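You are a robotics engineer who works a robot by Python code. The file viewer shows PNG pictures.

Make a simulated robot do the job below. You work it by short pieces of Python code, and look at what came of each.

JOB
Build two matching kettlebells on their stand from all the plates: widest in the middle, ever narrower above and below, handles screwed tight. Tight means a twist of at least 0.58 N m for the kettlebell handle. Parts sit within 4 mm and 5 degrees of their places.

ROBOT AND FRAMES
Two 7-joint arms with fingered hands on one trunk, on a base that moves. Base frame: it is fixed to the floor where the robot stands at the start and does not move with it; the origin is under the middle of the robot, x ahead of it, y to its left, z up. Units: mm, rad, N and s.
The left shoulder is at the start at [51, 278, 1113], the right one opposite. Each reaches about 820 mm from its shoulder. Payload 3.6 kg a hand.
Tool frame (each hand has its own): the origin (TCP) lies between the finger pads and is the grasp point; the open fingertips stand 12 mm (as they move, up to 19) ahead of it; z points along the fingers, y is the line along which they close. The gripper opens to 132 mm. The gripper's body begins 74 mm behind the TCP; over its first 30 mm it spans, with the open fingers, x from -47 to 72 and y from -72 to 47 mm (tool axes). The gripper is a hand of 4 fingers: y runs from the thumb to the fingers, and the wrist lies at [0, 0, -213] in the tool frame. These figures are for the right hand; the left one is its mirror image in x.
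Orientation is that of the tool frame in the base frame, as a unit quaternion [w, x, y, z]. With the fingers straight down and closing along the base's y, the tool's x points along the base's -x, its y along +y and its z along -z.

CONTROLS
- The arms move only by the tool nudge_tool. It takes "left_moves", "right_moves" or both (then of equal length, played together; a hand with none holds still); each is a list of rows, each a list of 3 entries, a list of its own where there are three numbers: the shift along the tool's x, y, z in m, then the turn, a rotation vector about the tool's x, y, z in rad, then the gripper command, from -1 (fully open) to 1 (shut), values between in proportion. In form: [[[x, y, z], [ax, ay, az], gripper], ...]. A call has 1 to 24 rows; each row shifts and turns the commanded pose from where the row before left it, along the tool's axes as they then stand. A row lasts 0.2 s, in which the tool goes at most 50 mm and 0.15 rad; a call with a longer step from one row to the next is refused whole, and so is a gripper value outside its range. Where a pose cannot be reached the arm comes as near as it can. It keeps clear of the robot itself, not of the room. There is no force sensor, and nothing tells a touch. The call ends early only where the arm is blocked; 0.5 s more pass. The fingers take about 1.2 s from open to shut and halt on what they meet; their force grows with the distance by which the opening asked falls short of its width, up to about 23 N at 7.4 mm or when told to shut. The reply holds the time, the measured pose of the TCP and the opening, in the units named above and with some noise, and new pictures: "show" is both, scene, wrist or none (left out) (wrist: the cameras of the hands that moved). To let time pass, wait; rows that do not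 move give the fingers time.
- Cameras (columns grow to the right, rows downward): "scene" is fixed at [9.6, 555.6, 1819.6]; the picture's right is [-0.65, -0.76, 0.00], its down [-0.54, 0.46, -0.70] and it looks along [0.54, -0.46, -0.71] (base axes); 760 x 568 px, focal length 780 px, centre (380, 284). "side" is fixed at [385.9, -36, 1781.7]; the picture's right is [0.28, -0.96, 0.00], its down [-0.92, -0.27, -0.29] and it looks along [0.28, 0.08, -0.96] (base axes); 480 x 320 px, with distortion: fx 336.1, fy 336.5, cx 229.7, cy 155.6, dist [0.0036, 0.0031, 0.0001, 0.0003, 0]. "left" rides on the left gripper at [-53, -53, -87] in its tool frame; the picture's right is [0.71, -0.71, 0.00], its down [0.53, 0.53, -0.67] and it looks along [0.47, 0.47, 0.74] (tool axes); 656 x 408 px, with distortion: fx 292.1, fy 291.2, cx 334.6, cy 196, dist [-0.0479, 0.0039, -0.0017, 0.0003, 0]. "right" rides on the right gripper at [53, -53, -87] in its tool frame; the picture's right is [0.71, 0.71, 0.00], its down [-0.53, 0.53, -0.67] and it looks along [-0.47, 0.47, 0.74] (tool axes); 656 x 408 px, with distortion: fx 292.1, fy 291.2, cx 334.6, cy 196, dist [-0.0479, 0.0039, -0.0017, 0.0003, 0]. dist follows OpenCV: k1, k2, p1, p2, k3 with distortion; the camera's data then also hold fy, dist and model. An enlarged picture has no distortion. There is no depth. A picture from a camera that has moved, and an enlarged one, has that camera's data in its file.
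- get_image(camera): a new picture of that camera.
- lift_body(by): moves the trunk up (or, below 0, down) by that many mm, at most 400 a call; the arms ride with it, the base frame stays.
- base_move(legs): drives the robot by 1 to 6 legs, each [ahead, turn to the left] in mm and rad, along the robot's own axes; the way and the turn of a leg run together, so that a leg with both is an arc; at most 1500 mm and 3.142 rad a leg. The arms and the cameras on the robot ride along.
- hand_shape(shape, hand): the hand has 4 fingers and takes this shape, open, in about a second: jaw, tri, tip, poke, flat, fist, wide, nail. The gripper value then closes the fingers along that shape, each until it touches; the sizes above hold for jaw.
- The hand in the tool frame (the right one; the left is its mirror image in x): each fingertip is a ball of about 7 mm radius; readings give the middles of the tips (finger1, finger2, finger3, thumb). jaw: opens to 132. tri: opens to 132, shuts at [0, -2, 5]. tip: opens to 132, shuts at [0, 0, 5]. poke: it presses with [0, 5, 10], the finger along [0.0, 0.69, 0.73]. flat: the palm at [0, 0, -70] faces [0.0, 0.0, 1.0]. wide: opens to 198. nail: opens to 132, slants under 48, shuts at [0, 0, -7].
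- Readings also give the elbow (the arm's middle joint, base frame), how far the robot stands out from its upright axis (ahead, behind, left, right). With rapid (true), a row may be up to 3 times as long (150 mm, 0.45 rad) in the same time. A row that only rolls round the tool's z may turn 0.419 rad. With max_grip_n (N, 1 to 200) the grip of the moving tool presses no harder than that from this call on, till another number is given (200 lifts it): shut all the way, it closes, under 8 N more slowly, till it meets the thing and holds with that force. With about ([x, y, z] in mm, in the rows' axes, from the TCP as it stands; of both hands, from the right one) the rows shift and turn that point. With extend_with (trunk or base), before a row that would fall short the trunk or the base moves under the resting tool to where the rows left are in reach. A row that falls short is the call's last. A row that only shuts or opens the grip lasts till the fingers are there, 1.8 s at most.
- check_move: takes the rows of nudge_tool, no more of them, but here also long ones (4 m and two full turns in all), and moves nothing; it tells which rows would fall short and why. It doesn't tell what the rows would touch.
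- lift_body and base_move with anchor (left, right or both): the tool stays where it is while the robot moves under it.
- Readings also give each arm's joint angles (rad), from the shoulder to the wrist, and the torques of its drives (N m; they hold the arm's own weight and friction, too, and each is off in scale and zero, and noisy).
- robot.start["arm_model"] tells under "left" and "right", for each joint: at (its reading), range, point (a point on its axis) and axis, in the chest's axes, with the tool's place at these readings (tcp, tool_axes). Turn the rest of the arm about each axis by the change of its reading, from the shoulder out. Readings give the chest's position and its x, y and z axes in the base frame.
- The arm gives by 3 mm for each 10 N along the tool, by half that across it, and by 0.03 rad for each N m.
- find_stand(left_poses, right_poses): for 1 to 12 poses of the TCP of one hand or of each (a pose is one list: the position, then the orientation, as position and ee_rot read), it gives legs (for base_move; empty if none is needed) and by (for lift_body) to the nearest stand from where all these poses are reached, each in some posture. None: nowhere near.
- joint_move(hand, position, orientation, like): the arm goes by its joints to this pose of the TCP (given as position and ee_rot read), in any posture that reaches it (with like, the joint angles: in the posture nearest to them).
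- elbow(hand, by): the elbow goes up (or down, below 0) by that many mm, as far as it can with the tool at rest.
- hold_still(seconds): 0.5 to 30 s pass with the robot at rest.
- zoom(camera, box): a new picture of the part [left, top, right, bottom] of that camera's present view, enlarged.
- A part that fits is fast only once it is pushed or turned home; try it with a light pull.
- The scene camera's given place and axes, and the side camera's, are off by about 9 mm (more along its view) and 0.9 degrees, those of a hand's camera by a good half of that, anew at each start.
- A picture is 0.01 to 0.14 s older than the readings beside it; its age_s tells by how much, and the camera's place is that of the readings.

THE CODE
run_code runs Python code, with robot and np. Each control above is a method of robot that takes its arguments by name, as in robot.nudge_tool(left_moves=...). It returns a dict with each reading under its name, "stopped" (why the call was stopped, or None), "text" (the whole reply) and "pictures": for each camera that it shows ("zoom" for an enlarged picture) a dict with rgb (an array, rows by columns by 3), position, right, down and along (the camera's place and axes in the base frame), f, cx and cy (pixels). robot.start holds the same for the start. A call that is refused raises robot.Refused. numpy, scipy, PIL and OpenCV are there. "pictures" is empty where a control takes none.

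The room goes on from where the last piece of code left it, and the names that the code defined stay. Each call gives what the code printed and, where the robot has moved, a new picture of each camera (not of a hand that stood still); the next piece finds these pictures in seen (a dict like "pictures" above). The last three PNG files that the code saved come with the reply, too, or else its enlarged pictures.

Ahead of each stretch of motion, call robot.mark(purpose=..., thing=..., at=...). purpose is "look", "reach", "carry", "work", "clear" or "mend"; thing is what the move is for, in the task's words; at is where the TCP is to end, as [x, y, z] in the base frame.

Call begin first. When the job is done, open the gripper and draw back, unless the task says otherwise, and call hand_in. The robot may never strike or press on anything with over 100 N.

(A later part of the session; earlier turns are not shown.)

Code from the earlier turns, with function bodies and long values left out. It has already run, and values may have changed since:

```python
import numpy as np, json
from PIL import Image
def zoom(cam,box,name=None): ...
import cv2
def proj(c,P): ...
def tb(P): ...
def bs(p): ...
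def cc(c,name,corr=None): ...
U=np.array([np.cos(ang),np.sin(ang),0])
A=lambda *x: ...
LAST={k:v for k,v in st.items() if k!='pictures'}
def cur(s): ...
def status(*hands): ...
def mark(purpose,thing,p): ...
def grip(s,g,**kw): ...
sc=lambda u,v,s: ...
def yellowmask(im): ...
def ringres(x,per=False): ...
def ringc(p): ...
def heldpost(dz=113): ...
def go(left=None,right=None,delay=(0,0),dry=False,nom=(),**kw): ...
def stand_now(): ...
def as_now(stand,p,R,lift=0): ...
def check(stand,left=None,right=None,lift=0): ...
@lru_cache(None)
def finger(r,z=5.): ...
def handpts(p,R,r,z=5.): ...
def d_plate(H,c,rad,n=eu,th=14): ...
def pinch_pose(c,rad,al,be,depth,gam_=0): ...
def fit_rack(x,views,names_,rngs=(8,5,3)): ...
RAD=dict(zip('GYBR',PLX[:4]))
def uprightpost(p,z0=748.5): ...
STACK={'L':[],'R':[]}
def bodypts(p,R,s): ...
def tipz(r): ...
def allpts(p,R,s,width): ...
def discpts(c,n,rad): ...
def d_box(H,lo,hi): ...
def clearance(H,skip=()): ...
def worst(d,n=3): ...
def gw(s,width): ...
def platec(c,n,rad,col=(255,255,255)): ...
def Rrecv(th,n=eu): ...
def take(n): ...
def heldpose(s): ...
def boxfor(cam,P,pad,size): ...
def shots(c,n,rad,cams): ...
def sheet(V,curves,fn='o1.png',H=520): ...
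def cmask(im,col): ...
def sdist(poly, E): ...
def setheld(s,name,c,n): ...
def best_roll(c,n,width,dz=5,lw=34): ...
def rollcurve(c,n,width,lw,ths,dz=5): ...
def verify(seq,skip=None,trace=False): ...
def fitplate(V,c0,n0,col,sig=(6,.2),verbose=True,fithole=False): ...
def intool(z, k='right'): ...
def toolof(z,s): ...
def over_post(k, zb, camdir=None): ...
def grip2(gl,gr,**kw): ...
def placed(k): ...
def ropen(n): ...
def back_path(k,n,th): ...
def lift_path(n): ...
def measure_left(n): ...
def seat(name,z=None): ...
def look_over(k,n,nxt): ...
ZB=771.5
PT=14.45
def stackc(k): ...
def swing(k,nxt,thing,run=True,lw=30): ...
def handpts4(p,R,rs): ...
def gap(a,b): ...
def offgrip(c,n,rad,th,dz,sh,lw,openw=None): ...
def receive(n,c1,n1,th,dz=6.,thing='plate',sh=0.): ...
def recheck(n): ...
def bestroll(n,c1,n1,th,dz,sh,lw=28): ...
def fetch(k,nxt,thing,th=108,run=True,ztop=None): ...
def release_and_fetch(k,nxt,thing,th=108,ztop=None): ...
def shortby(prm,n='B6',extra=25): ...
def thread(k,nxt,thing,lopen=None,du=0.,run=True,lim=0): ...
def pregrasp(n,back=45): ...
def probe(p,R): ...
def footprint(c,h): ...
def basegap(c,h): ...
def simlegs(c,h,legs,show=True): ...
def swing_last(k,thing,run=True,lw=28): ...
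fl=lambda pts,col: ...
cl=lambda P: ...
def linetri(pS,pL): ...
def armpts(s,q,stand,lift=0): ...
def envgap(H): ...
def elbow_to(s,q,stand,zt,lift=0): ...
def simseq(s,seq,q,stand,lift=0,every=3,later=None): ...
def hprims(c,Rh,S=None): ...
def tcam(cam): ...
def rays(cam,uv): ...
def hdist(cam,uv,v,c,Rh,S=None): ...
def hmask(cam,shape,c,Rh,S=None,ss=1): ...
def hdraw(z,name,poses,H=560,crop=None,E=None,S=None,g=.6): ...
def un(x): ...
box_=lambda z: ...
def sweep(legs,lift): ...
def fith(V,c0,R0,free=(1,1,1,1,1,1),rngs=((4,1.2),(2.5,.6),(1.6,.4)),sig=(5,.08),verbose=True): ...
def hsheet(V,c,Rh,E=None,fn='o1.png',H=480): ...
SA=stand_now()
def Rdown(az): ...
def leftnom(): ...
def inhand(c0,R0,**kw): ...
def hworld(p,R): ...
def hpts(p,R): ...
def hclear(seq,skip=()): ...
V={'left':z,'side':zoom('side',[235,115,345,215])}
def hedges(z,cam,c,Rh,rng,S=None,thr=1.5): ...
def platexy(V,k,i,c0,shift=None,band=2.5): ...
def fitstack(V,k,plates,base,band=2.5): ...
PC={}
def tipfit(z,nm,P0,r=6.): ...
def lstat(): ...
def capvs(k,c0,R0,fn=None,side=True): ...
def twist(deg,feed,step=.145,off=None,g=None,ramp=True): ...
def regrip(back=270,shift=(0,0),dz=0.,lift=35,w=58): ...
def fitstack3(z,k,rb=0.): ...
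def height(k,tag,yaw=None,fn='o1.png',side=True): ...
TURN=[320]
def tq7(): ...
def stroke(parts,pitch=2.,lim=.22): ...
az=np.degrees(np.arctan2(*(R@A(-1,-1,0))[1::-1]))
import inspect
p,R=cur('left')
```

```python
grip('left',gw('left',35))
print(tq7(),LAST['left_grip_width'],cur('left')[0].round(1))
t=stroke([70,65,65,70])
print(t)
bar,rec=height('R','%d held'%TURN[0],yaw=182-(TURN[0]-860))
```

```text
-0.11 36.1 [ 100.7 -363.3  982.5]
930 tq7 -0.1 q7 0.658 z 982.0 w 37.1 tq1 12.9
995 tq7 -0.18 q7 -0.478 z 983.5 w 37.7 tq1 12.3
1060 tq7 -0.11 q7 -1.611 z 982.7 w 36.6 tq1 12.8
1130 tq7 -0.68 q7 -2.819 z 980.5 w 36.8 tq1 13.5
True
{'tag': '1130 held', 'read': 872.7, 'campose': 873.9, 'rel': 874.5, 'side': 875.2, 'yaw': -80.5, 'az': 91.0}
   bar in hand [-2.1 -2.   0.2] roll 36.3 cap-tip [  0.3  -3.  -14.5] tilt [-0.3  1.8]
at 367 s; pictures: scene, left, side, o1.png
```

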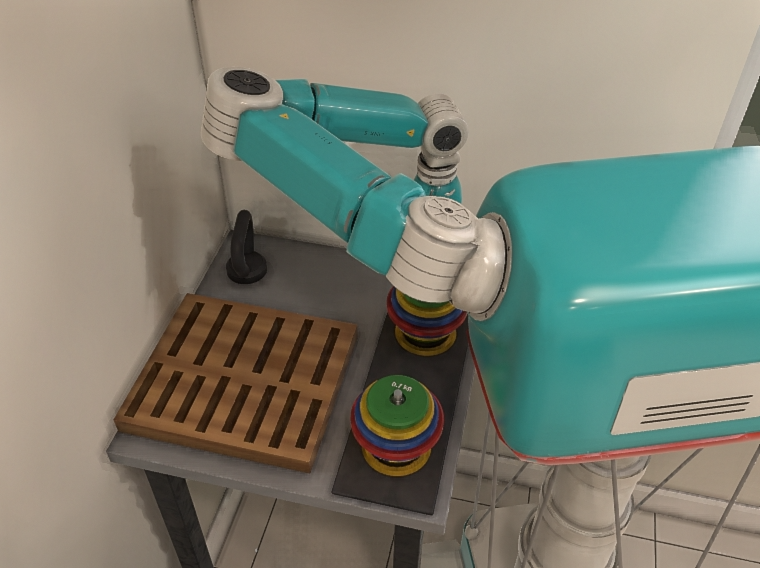

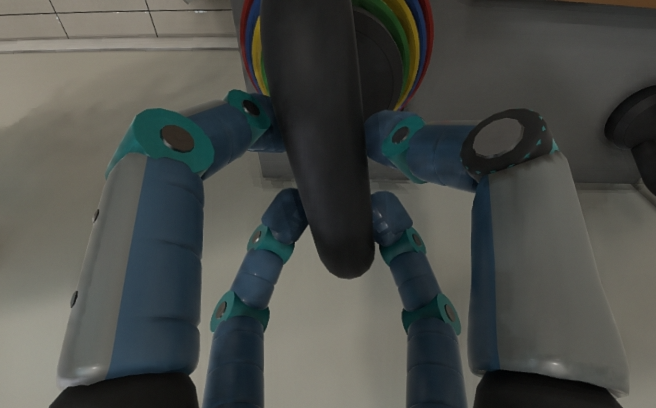

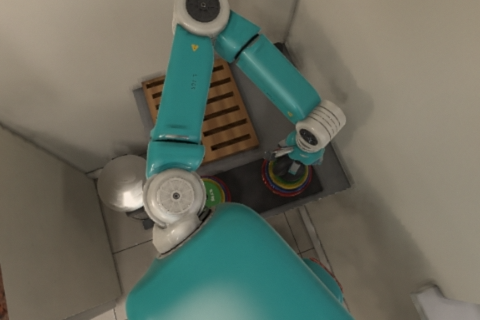

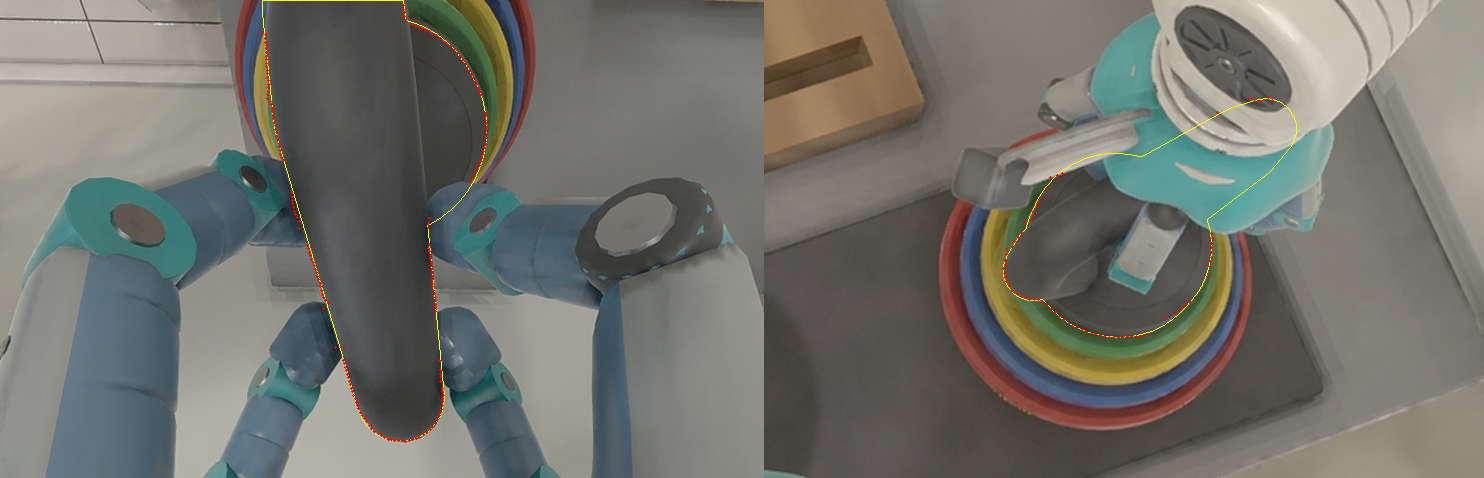

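```python
am=robot.start['arm_model']['left']
print(am if not isinstance(am,dict) else {k:(v if k!='joints' else v[-1]) for k,v in am.items()})
print(LAST['text'][:700])
z1=zoom('scene',[360,250,500,380]);z2=zoom('side',[240,125,340,215])
Image.fromarray(np.hstack([cv2.resize(z1['rgb'],(700,650)),cv2.resize(z2['rgb'],(720,650))])).save('o1.png')
```

```text
{'at': [1.40307, 0.74578, -0.90426, 1.94185, -1.51687, 1.87396, -0.10472], 'range': [[-1.15192, 2.96706], [-0.40143, 2.56563], [-2.56563, 2.56563], [0.03491, 2.51327], [-2.86234, 2.86234], [-2.00713, 2.00713], [-3.00197, 3.00197]], 'point': [[18.9, 214.6, 1.5], [38.7, 277.7, 17.5], [122.0, 320.4, 16.0], [329.0, 395.6, 21.9], [365.6, 311.6, 52.8], [382.2, 125.7, 112.2], [385.0, 125.7, 57.3]], 'axis': [[0.0003, -0.9553, -0.2955], [0.166, -0.2914, 0.9421], [-0.8896, -0.4565, 0.0155], [0.1326, -0.2908, -0.9476], [-0.0848, 0.9492, -0.3031], [0.9933, 0.1046, 0.05], [-0.0502, 0.0, 0.9987]], 'slides': [False, False, False, False, False, False, False], 'tcp': [392.9, 125.7, -100.4], 'tool_axes': [[-0.9987, -0.0002, -0.0502], [-0.0002, 1.0, 0.0], [0.0502, 0.0, -0.9987]]}
clock: 366.7
left_position: [662.1, -140.2, 980.5]
left_ee_rot: [0.001, 0.997, -0.074, -0.001]
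left_grip_width: 36.8
left_shape: jaw
left_fingertips: [[-25.3, 0.0, 5.0], [-0.3, 21.2, 3.9], [25.7, 0.3, 5.2], [0.0, -22.3, 3.9]]
left_joint angles: [1.511, 1.122, -1.527, 2.3, -1.583, 1.295, -2.819]
left_joint torques: [13.5, 3.31, 5.62, 0.67, 0.01, 0.05, -0.68]
left_elbow: [760.4, 121.2, 1274.7]
right_position: [218.8, -500.1, 669.0]
right_ee_rot: [0.001, 1.0, -0.004, 0.001]
right_grip_width: 110.5
right_shape: wide
right_fingertips: [[60.0, 0.0, 5.6], [-0.5, 62.7, 6.3], [-61.0, 0.8, 5.3], [0.4, -61.6, 4.7]]
right_joint angles: [-0.265, 0.916, -0.742, 2.07, 0.429, -1.211, 1.841]
right_joint torq
at 367 s; pictures: o1.png
```

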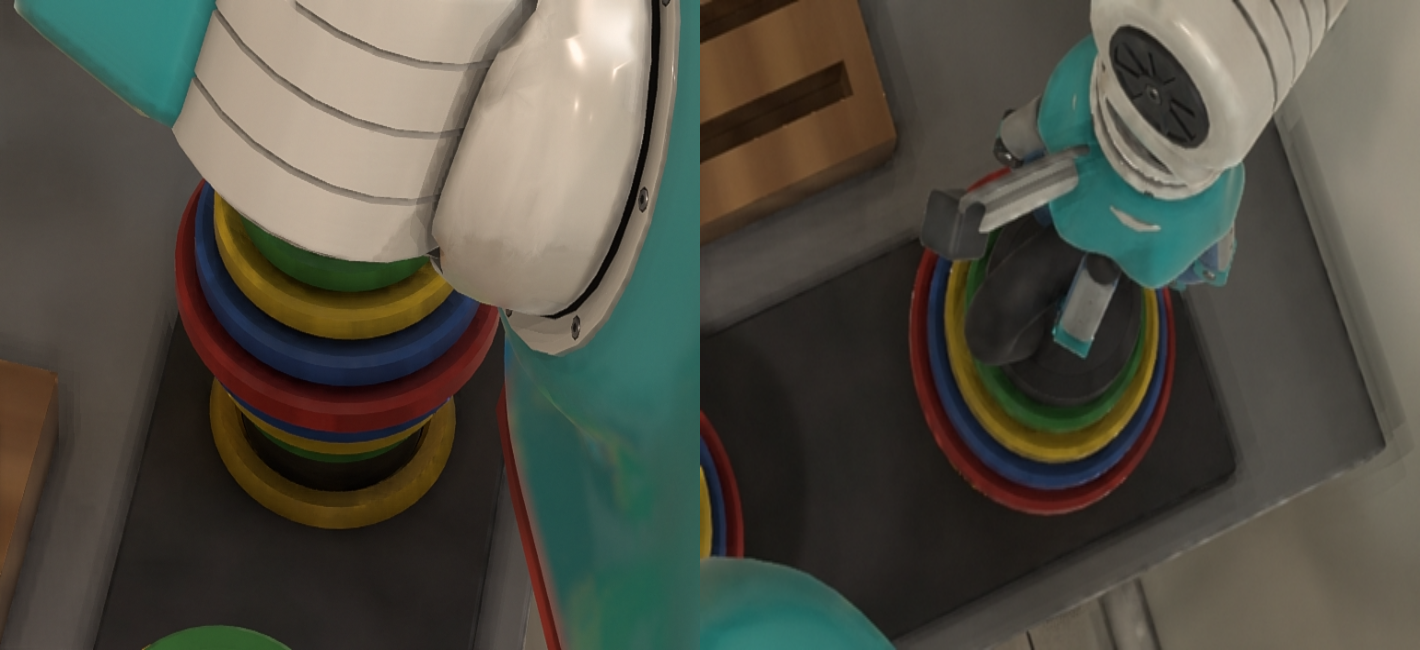

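```python
def snap(): return zoom('scene',[375,275,485,365]),zoom('side',[255,145,320,203])
S0=snap()
twist(5,0);TURN[0]+=5
print(tq7(),LAST['left_joint angles'],LAST['left_fingertips'],cur('left')[0].round(1))
S1=snap()
bar,rec=height('R','%d held'%TURN[0],yaw=-82)
def cmp(a,b,h=520):
    f=lambda z:cv2.resize(z['rgb'],(int(h*z['rgb'].shape[1]/z['rgb'].shape[0]),h))
    A_,B_=f(a),f(b);d=np.clip(128+4*(cv2.GaussianBlur(B_.astype(np.float32),(0,0),1.2)-cv2.GaussianBlur(A_.astype(np.float32),(0,0),1.2)),0,255).astype(np.uint8)
    return np.hstack([A_,B_,d])
Image.fromarray(cmp(S0[0],S1[0])).save('o2.png');Image.fromarray(cmp(S0[1],S1[1])).save('o3.png')
```

```text
-0.91 [1.508, 1.124, -1.525, 2.304, -1.59, 1.295, -2.901] [[-25.3, 0.0, 5.0], [-0.3, 21.2, 3.9], [25.7, 0.3, 5.2], [0.0, -20.0, 2.9]] [ 102.  -363.   980.1]
{'tag': '1135 held', 'read': 872.8, 'campose': 874.6, 'rel': 874.6, 'side': 874.7, 'yaw': -84.2, 'az': 86.0}
   bar in hand [-2.2 -2.  -0.3] roll 35.3 cap-tip [  0.3  -3.4 -14.4] tilt [-0.1  2. ]
at 367 s; pictures: scene, left, side, o1.png
```

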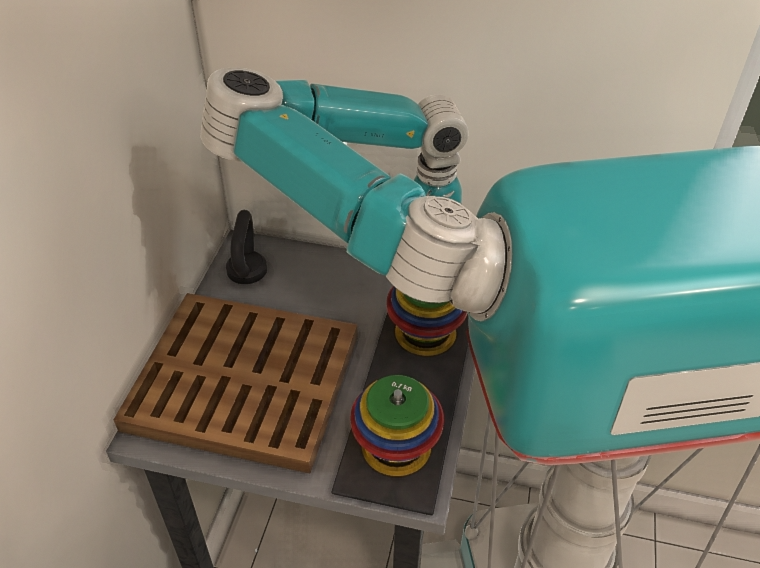

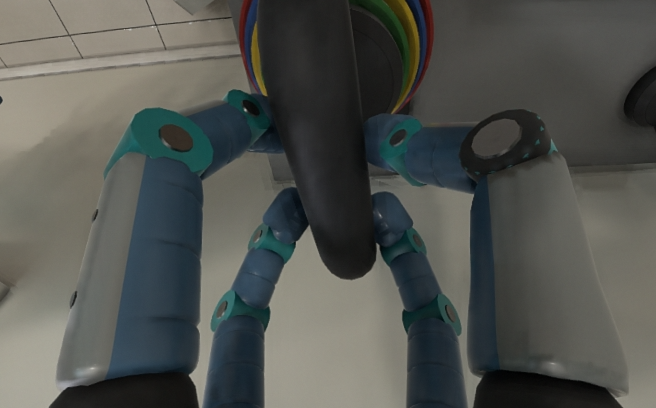

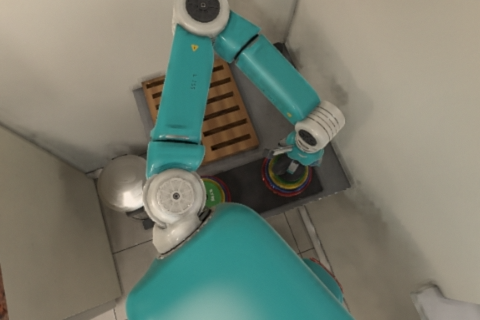

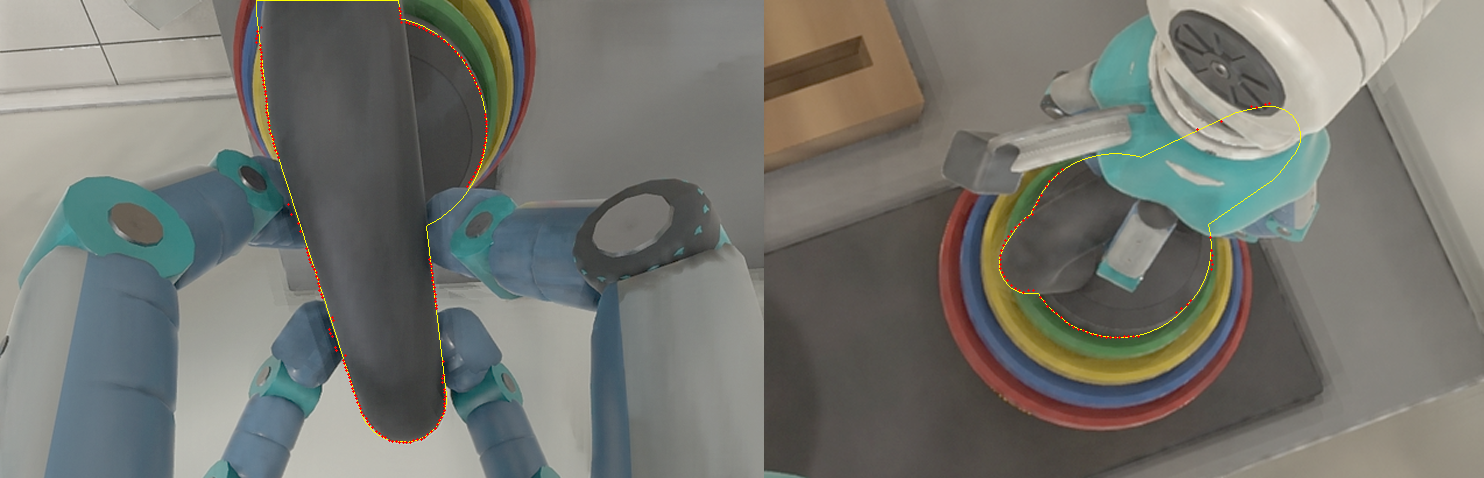

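```python
import os
print(os.getcwd(),[ (f,os.path.getsize(f)) for f in os.listdir('.') if f.endswith('.png')][:20])
a=cmp(S0[0],S1[0],420);b=cmp(S0[1],S1[1],420);w=min(a.shape[1],b.shape[1])
Image.fromarray(np.vstack([a[:,:w],b[:,:w]])).save('o1.png')
```

```text
/workdir/runs/start0 [('o3.png', 1135504), ('s3.png', 414723), ('oH2.png', 988201), ('lfull.png', 899165), ('rfull.png', 929580), ('Mr.png', 1538535), ('Ms.png', 1972105), ('s2.png', 497211), ('s1.png', 456010), ('o1.png', 756661), ('oL.png', 1102380), ('Mc.png', 2367706), ('o2.png', 1009524), ('oR.png', 1083787), ('oH1.png', 988953)]
at 367 s; pictures: o1.png
```

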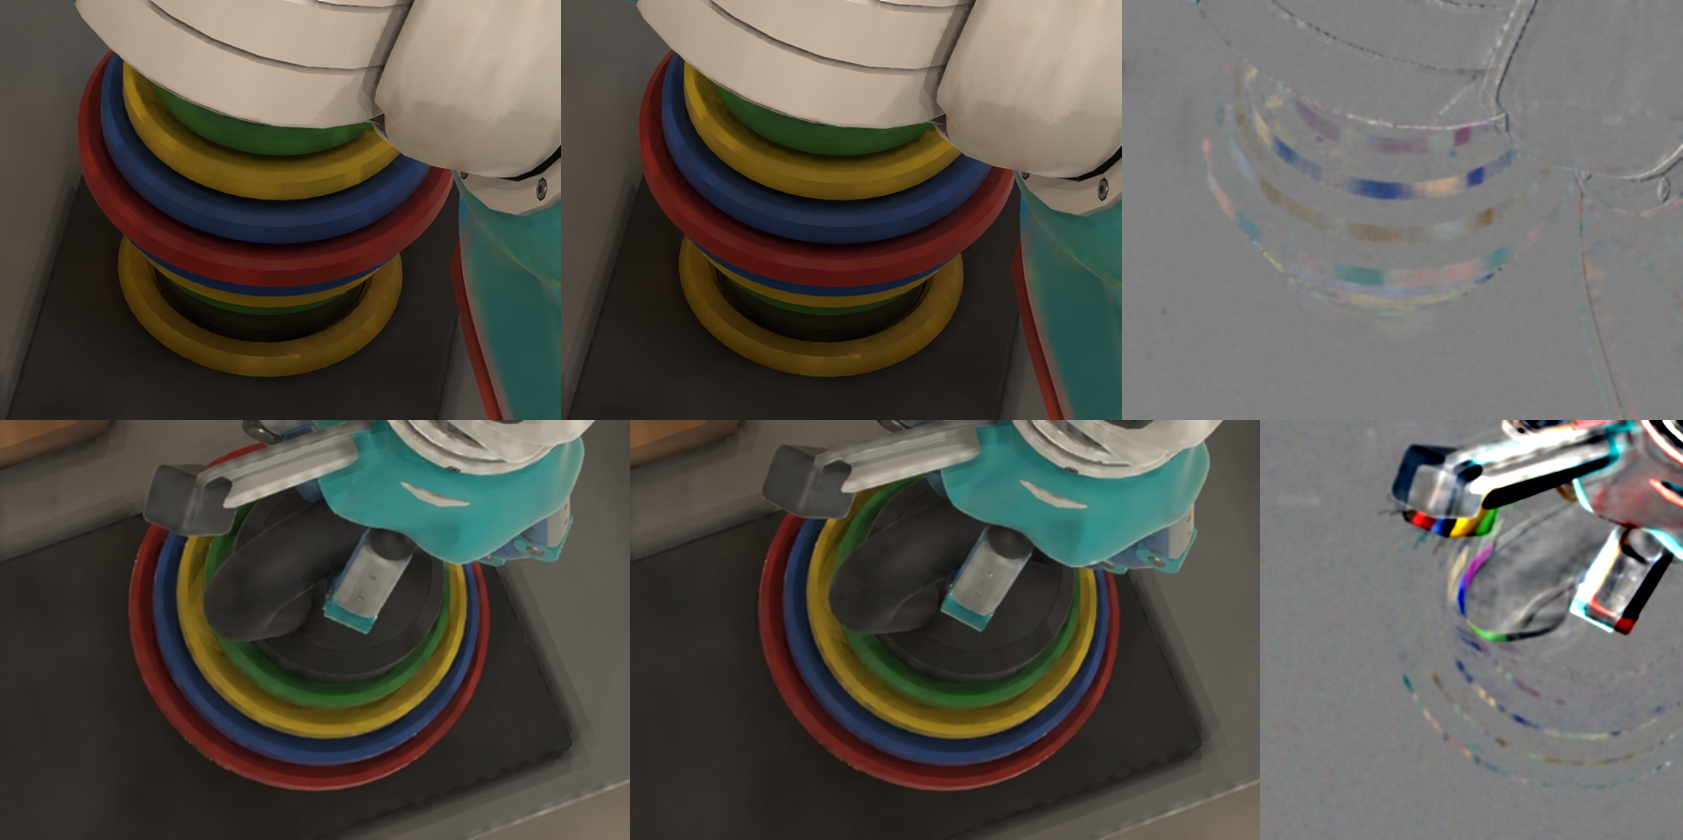

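```python
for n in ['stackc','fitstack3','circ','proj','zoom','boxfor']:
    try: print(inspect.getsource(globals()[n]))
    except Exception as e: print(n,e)
r=robot.get_image(camera='side');print([k for k in r.keys()])
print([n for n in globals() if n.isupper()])
```

```text
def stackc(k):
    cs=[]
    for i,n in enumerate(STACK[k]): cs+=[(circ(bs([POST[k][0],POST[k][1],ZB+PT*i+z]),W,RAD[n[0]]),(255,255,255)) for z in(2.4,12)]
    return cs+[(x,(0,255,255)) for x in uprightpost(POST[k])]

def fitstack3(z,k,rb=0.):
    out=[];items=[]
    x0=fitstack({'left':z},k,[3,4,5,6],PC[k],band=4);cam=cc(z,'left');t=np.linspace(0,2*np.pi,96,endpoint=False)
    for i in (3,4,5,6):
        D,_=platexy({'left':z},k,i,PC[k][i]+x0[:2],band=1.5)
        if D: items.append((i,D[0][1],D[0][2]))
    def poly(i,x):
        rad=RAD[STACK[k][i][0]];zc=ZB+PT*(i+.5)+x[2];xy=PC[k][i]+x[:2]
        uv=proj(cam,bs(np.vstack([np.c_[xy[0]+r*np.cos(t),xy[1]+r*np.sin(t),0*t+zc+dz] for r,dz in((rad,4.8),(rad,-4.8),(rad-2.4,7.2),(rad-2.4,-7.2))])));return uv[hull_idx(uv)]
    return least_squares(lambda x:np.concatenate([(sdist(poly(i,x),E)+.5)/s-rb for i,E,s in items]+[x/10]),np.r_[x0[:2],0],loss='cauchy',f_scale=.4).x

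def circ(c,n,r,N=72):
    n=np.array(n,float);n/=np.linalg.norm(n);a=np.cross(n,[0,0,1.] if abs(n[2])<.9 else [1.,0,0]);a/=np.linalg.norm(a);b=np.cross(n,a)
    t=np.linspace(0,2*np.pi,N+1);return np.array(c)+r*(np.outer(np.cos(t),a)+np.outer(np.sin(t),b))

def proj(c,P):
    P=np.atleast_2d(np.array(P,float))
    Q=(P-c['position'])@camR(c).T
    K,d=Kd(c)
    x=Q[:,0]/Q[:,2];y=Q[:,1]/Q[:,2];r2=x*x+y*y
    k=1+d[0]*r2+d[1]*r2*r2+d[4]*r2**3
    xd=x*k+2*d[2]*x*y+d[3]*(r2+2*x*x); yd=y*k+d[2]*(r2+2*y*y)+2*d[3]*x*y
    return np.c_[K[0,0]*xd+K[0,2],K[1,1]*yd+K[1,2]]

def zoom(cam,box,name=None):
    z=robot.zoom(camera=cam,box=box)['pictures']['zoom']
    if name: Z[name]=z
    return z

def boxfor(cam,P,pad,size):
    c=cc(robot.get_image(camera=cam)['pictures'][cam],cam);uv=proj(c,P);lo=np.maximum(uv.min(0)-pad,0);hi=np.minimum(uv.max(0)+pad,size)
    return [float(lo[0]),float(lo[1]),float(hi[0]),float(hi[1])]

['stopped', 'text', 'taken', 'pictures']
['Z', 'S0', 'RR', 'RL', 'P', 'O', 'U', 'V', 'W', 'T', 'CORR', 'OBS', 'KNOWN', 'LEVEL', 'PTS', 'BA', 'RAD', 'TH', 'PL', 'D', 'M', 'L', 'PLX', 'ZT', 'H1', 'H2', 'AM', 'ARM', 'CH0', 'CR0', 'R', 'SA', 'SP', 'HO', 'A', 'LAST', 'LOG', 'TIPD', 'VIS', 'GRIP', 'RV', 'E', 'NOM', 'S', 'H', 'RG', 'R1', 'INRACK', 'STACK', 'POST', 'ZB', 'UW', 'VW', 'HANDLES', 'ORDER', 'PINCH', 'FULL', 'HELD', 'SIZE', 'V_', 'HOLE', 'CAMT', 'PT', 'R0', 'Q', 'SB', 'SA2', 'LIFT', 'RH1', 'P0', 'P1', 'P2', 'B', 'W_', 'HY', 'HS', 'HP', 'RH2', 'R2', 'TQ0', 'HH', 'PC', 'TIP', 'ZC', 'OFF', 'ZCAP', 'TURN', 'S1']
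at 367 s; pictures: none, as the robot has not moved
```

```python
import types
def names(c): 
    s=set(c.co_names)
    for k in c.co_consts:
        if isinstance(k,types.CodeType): s|=names(k)
    return s
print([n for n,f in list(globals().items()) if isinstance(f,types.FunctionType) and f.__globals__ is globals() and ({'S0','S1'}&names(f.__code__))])
from scipy.ndimage import map_coordinates,gaussian_filter1d
def rim(z,camn,k,i,ang,dzs=(-3,-1.5,0,1.5,3),rad=None,zc=None):
    cam=cc(z,camn);rad=RAD[STACK[k][i][0]] if rad is None else rad;zc=ZB+PT*(i+.5) if zc is None else zc;xy=PC[k][i];out=[]
    for dz in dzs:
        uv=proj(cam,bs(np.c_[xy[0]+rad*np.cos(ang),xy[1]+rad*np.sin(ang),0*ang+zc+dz]))
        out.append(np.stack([map_coordinates(z['rgb'][...,c].astype(float),[uv[:,1],uv[:,0]],order=1) for c in range(3)],-1))
    return np.array(out)
ang=np.radians(np.arange(40,160,.1))
rows=[]
for i in (6,5,4,3):
    a=rim(S0[0],'scene','R',i,ang,dzs=np.arange(7,-7.1,-.35));b=rim(S1[0],'scene','R',i,ang,dzs=np.arange(7,-7.1,-.35))
    m=np.mean([a[12:28].mean((0,1)),b[12:28].mean((0,1))],0).sum()
    for x in(a,b): rows.append(np.clip(128+(x.sum(-1)/m-1)*400,0,255))
    rows.append(np.full((6,len(ang)),255))
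Image.fromarray(np.vstack(rows).astype(np.uint8)).resize((1200,2*sum(len(r) for r in rows))).save('o1.png')
```

```text
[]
at 367 s; pictures: o1.png
```

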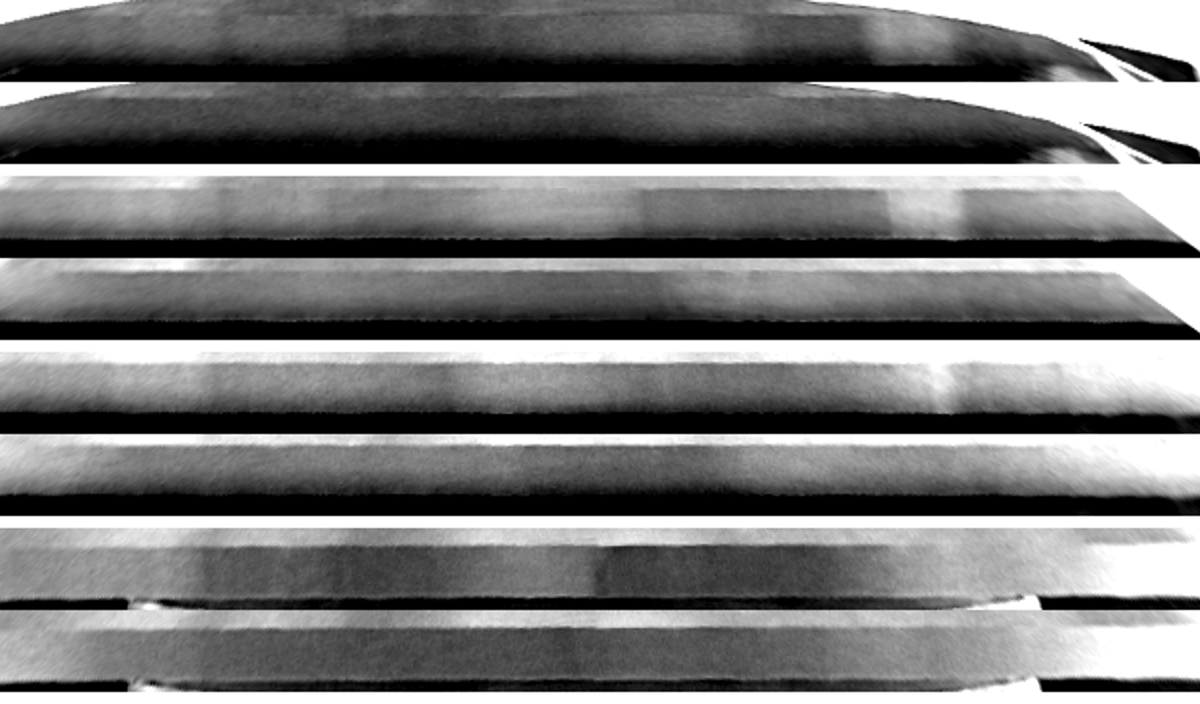

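```python
SN0,SN1=S0,S1
SN2=snap();SN3=snap()
rows=[]
for i in (5,3):
    X=[rim(s[0],'scene','R',i,ang,dzs=np.arange(7,-7.1,-.35)) for s in (SN0,SN1,SN2,SN3)]
    m=np.mean([a[12:28].mean((0,1)) for a in X],0).sum()
    for x in X: rows.append(np.clip(128+(x.sum(-1)/m-1)*400,0,255))
    rows.append(np.full((6,len(ang)),255))
top=np.array(Image.fromarray(np.vstack(rows).astype(np.uint8)).resize((1200,int(1.5*sum(len(r) for r in rows)))).convert('RGB'))
im=np.clip((SN3[0]['rgb']/255.)**.7*1.3*255,0,255).astype(np.uint8);im=cv2.resize(im,(1200,int(1200*im.shape[0]/im.shape[1])))
Image.fromarray(np.vstack([top,im])).save('o1.png');print(SN3[0]['rgb'].shape)
```

```text
(568, 760, 3)
at 367 s; pictures: o1.png
```

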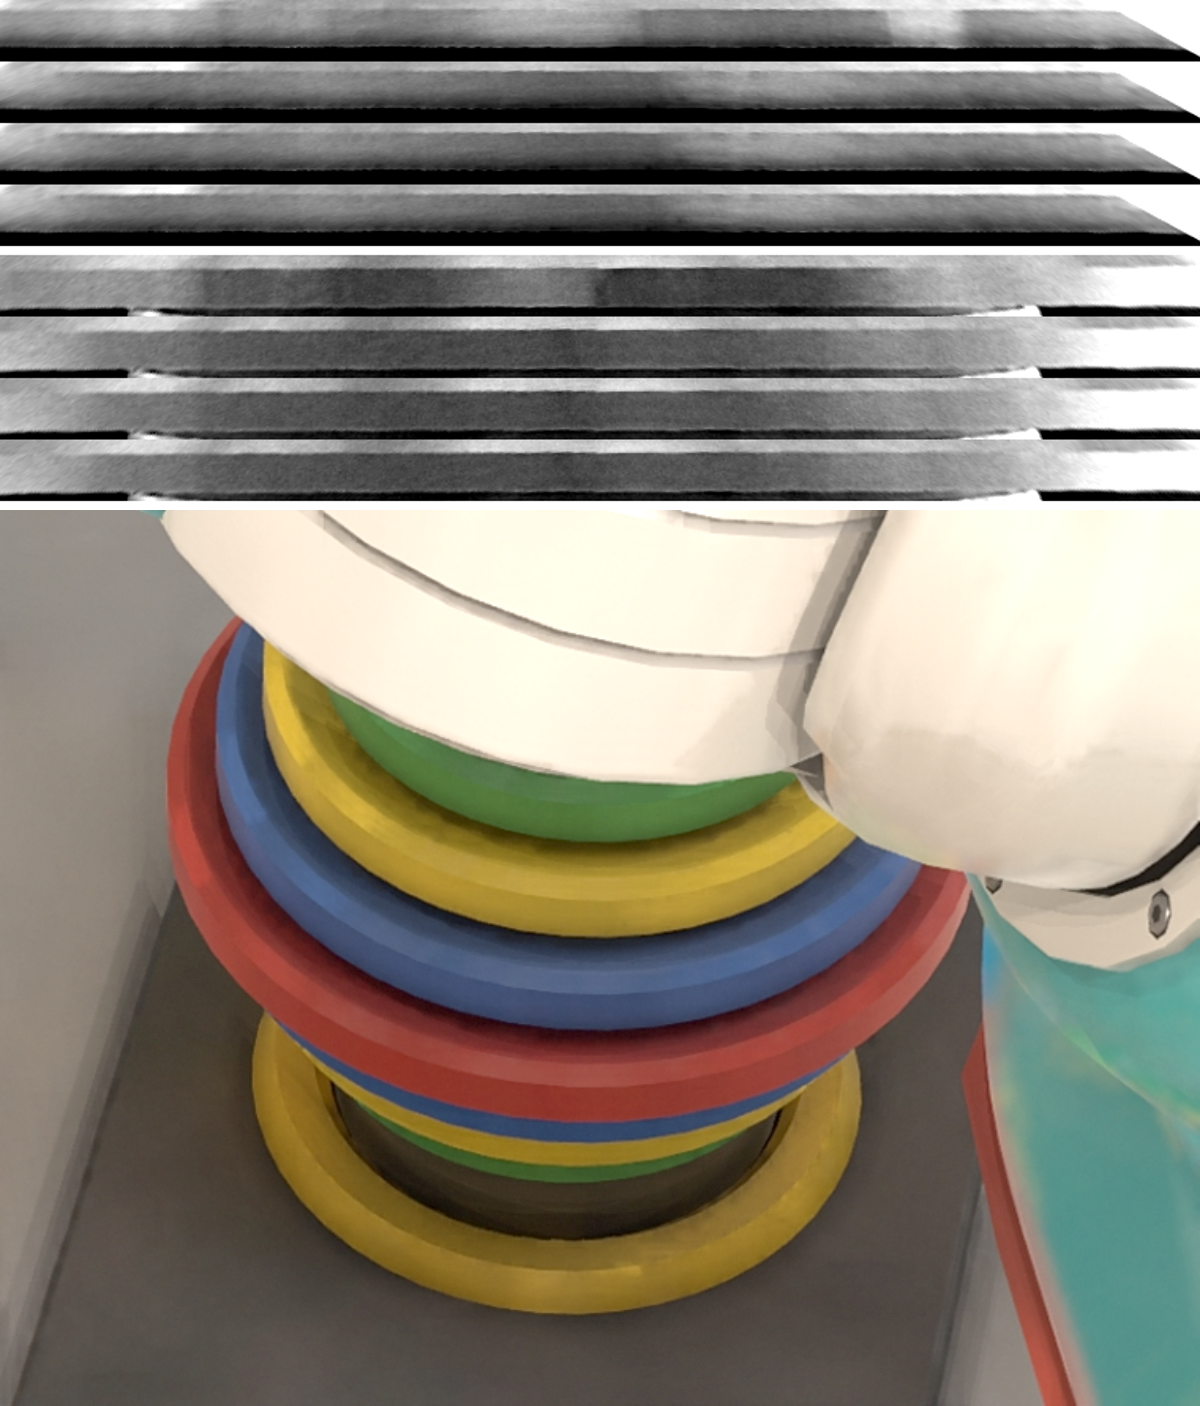

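```python
def edgeprof(z,camn,k,i,ang,dz,rad,rng=1.6):
    cam=cc(z,camn);zc=ZB+PT*(i+.5)+dz;xy=PC[k][i];rs=np.arange(-rng,rng+.01,.05);I=[]
    img=cv2.GaussianBlur(z['rgb'].astype(np.float32),(0,0),.7)
    for r in rs:
        uv=proj(cam,bs(np.c_[xy[0]+(rad+r)*np.cos(ang),xy[1]+(rad+r)*np.sin(ang),0*ang+zc]))
        I.append(np.stack([map_coordinates(img[...,c],[uv[:,1],uv[:,0]],order=3,prefilter=False) for c in range(3)],-1))
    I=gaussian_filter1d(np.array(I),2,axis=1);G=np.linalg.norm(np.gradient(I,axis=0),axis=-1)**4
    e=(G*rs[:,None]).sum(0)/G.sum(0)
    return e-np.polyval(np.polyfit(ang-ang.mean(),e,5),ang-ang.mean())
ang=np.radians(np.arange(55,135,.1))
Ns=np.arange(20,100)
for i in (5,4,3):
    rad=RAD[STACK['R'][i][0]];out=[]
    for s in (SN0,SN1,SN2):
        e=edgeprof(s[0],'scene','R',i,ang,-4.8,rad);w=np.hanning(len(ang));F=np.array([(e*w*np.exp(-1j*N*ang)).sum()/w.sum()*2 for N in Ns]);out.append(F)
    j=np.argmax(np.abs(out[0])+np.abs(out[1]))
    print(i,'N',Ns[j],[('%.3f'%abs(F[j]),'%.2f deg'%(np.degrees(-np.angle(F[j]))/Ns[j])) for F in out])
```

```text
5 N 47 [('0.049', '-1.79 deg'), ('0.051', '-1.90 deg'), ('0.050', '-1.89 deg')]
4 N 47 [('0.058', '-1.75 deg'), ('0.054', '-1.96 deg'), ('0.057', '-1.86 deg')]
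3 N 47 [('0.055', '0.67 deg'), ('0.058', '0.72 deg'), ('0.057', '0.63 deg')]
at 367 s; pictures: none, as the robot has not moved
```

```python
twist(3.5,0);TURN[0]+=3.5
print(tq7(),LAST['left_joint angles'],LAST['left_fingertips'],cur('left')[0].round(1),LAST['stopped'])
SN4=snap()
def phase(z,k,ang,idx=(5,4,3)):
    o=[]
    for i in idx:
        e=edgeprof(z,'scene',k,i,ang,-4.8,RAD[STACK[k][i][0]]);w=np.hanning(len(ang));F=(e*w*np.exp(-1j*48*ang)).sum()/w.sum()*2;o.append((round(float(abs(F)),3),round(float(np.degrees(-np.angle(F))/48),2)))
    return o
print(phase(SN2[0],'R',ang),phase(SN4[0],'R',ang))
bar,rec=height('R','%d held'%TURN[0],yaw=-87)
```

```text
-0.9 [1.506, 1.124, -1.524, 2.304, -1.588, 1.297, -2.955] [[-26.1, -0.1, 6.0], [-0.3, 21.2, 3.9], [26.4, 0.7, 5.1], [-0.3, -22.1, 3.7]] [ 102.  -363.   980.3] None
[(0.049, 0.14), (0.055, 0.18), (0.058, 2.56)] [(0.046, -0.17), (0.058, -0.02), (0.06, 2.5)]
{'tag': '1138 held', 'read': 871.2, 'campose': 872.6, 'rel': 873.3, 'side': 874.4, 'yaw': -86.1, 'az': 83.0}
   bar in hand [0.9 0.9 1.4] roll 34.2 cap-tip [  0.5  -4.  -15.7] tilt [-0.5  0.2]
at 368 s; pictures: scene, left, side, o1.png
```

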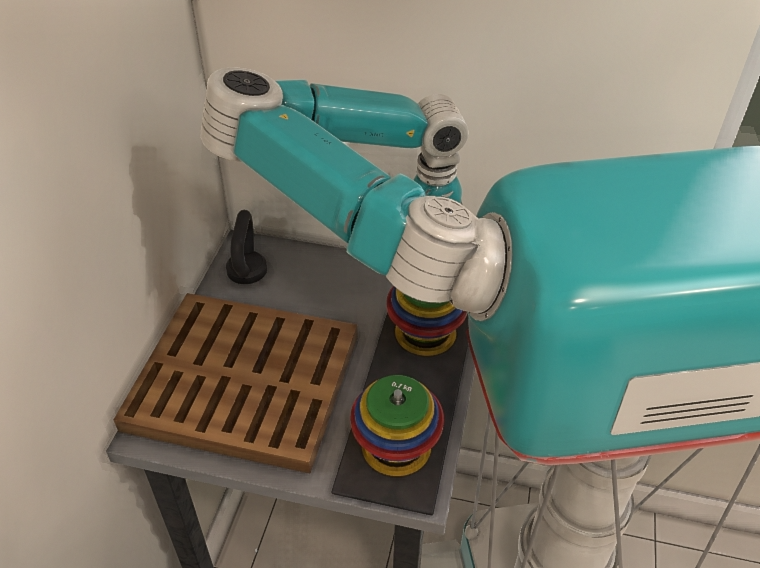

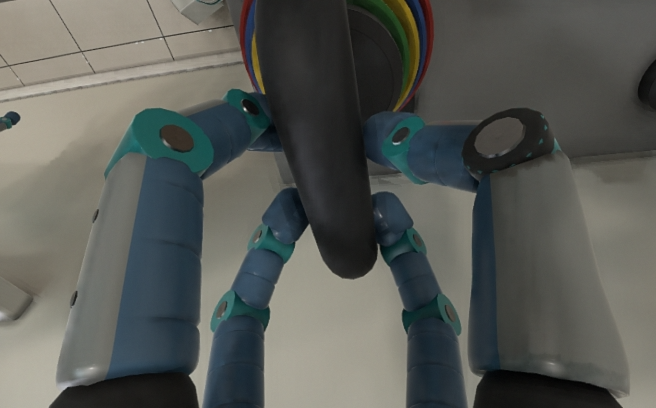

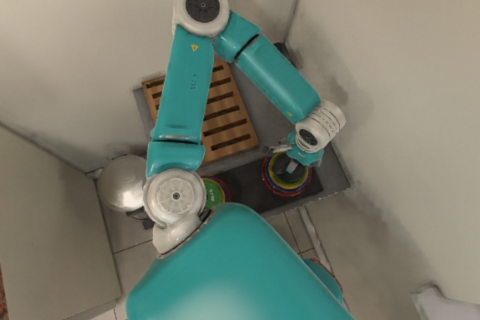

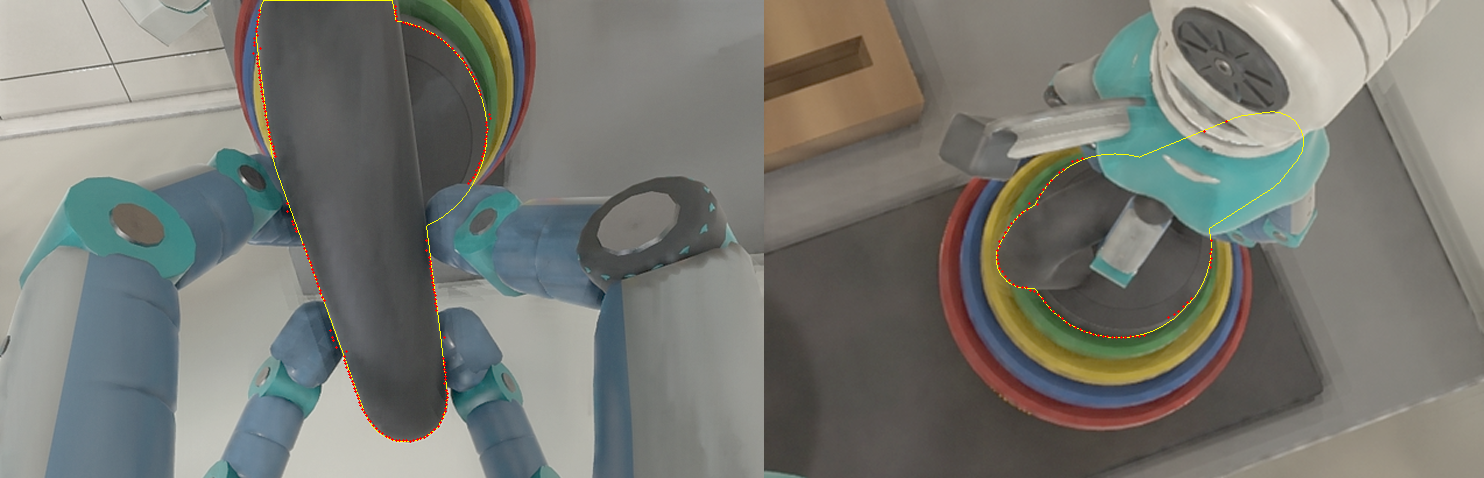

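```python
import dis
ANGS=ang.copy()
def gl(c):
    s={i.argval for i in dis.get_instructions(c) if i.opname=='LOAD_GLOBAL'}
    for k in c.co_consts:
        if isinstance(k,types.CodeType): s|=gl(k)
    return s
mine={'ang','a','b','w','rows','top','im','X','m','Ns','rad','out','e','F','j','s','i','am','z1','z2','t','r','f','n','cmp','snap','rim','names','phase','edgeprof','x','S0','S1','bar','rec','p','R'}
for n_,f_ in list(globals().items()):
    if isinstance(f_,types.FunctionType) and f_.__globals__ is globals() and gl(f_.__code__)&mine: print(n_,gl(f_.__code__)&mine)
print(U,V,np.degrees(np.arctan2(U[1],U[0])))
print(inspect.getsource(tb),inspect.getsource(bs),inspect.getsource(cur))
ang=float(np.arctan2(U[1],U[0]));print(stand_now(),SA)
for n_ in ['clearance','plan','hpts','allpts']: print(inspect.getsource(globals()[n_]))
```

```text
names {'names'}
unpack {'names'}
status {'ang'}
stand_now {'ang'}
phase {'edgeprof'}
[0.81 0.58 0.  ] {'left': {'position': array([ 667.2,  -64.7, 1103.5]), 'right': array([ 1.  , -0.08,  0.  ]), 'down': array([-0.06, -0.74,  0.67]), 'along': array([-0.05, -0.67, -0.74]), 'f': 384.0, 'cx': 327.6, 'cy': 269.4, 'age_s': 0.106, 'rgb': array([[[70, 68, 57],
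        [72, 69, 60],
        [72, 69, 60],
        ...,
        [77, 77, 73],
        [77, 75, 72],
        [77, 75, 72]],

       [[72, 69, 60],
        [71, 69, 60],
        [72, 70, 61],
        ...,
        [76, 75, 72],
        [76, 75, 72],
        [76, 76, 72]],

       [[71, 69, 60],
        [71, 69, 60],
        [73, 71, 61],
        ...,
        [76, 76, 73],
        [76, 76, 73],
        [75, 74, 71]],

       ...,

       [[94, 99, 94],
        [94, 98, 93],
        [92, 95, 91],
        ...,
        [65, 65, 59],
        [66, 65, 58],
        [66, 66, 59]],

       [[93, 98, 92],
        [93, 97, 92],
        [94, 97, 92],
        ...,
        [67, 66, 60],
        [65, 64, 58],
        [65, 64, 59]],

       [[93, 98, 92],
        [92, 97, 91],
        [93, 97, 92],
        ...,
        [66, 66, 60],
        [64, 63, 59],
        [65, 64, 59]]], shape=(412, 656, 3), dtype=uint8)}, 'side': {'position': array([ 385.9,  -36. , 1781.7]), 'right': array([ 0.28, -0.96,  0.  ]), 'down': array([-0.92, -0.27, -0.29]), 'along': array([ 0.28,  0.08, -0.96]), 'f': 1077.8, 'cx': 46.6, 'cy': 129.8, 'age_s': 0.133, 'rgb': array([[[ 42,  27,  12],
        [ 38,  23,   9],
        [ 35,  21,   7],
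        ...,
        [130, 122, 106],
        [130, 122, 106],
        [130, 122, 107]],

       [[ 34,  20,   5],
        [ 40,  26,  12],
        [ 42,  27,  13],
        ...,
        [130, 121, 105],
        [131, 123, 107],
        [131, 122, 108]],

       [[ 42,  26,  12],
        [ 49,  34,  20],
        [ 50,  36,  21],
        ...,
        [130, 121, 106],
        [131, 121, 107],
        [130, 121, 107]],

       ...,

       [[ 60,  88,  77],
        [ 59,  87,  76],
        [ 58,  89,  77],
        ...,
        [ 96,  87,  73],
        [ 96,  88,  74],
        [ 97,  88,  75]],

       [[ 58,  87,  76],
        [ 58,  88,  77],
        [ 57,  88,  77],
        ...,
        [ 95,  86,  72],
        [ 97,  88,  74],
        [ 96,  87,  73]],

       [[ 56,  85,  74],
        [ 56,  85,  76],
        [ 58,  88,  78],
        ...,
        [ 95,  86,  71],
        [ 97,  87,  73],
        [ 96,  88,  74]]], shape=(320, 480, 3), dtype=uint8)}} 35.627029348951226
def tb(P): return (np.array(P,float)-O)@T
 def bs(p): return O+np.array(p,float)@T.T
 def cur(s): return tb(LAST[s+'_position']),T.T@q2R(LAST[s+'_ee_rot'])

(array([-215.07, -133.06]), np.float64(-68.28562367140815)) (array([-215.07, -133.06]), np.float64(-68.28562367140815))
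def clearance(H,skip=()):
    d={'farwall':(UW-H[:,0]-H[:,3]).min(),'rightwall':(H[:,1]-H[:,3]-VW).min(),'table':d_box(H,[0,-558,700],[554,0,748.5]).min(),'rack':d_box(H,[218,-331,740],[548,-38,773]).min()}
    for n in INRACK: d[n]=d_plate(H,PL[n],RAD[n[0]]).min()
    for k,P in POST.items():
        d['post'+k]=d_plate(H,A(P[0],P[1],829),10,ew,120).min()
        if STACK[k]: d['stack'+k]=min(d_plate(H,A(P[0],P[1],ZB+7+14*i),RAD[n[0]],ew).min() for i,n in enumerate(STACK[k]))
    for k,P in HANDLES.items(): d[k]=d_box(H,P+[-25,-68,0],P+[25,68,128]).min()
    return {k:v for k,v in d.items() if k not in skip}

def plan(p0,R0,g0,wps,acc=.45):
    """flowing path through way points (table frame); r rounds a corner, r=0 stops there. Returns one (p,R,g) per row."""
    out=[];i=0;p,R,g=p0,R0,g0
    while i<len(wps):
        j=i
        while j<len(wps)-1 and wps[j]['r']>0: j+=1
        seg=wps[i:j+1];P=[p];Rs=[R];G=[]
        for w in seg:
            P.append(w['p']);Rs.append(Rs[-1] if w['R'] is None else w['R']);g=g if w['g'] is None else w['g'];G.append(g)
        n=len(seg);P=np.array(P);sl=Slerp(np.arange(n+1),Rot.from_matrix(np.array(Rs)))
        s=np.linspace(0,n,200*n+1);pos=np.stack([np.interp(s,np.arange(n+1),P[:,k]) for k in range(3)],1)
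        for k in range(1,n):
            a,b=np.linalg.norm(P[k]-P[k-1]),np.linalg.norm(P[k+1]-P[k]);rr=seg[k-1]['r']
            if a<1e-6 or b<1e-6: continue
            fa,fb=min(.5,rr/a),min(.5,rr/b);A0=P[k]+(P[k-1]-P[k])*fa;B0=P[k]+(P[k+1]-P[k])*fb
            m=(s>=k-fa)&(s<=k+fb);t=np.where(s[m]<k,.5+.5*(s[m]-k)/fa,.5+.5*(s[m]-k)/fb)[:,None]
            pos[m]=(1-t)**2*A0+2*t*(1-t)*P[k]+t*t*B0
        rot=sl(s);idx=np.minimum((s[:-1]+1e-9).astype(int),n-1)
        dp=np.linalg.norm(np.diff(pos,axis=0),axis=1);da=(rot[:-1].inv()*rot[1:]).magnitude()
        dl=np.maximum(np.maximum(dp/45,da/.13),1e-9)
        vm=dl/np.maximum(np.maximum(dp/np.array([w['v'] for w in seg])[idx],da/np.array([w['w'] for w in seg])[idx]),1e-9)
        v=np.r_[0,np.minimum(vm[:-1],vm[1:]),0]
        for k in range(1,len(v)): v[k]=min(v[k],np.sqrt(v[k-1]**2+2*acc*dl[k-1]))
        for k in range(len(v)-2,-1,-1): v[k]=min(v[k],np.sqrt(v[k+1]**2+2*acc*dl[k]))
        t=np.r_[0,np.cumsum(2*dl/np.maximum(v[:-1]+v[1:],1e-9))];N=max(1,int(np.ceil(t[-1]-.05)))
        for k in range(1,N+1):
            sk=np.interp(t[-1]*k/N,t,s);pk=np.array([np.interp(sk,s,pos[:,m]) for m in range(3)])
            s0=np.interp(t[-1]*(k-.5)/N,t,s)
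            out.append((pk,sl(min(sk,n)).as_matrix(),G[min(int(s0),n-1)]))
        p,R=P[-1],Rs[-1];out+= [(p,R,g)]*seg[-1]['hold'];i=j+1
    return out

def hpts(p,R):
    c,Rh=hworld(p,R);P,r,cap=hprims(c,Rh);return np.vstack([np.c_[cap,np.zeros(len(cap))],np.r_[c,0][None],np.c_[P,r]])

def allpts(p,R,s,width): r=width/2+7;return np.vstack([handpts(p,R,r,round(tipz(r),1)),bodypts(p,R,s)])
at 368 s; pictures: none, as the robot has not moved
```

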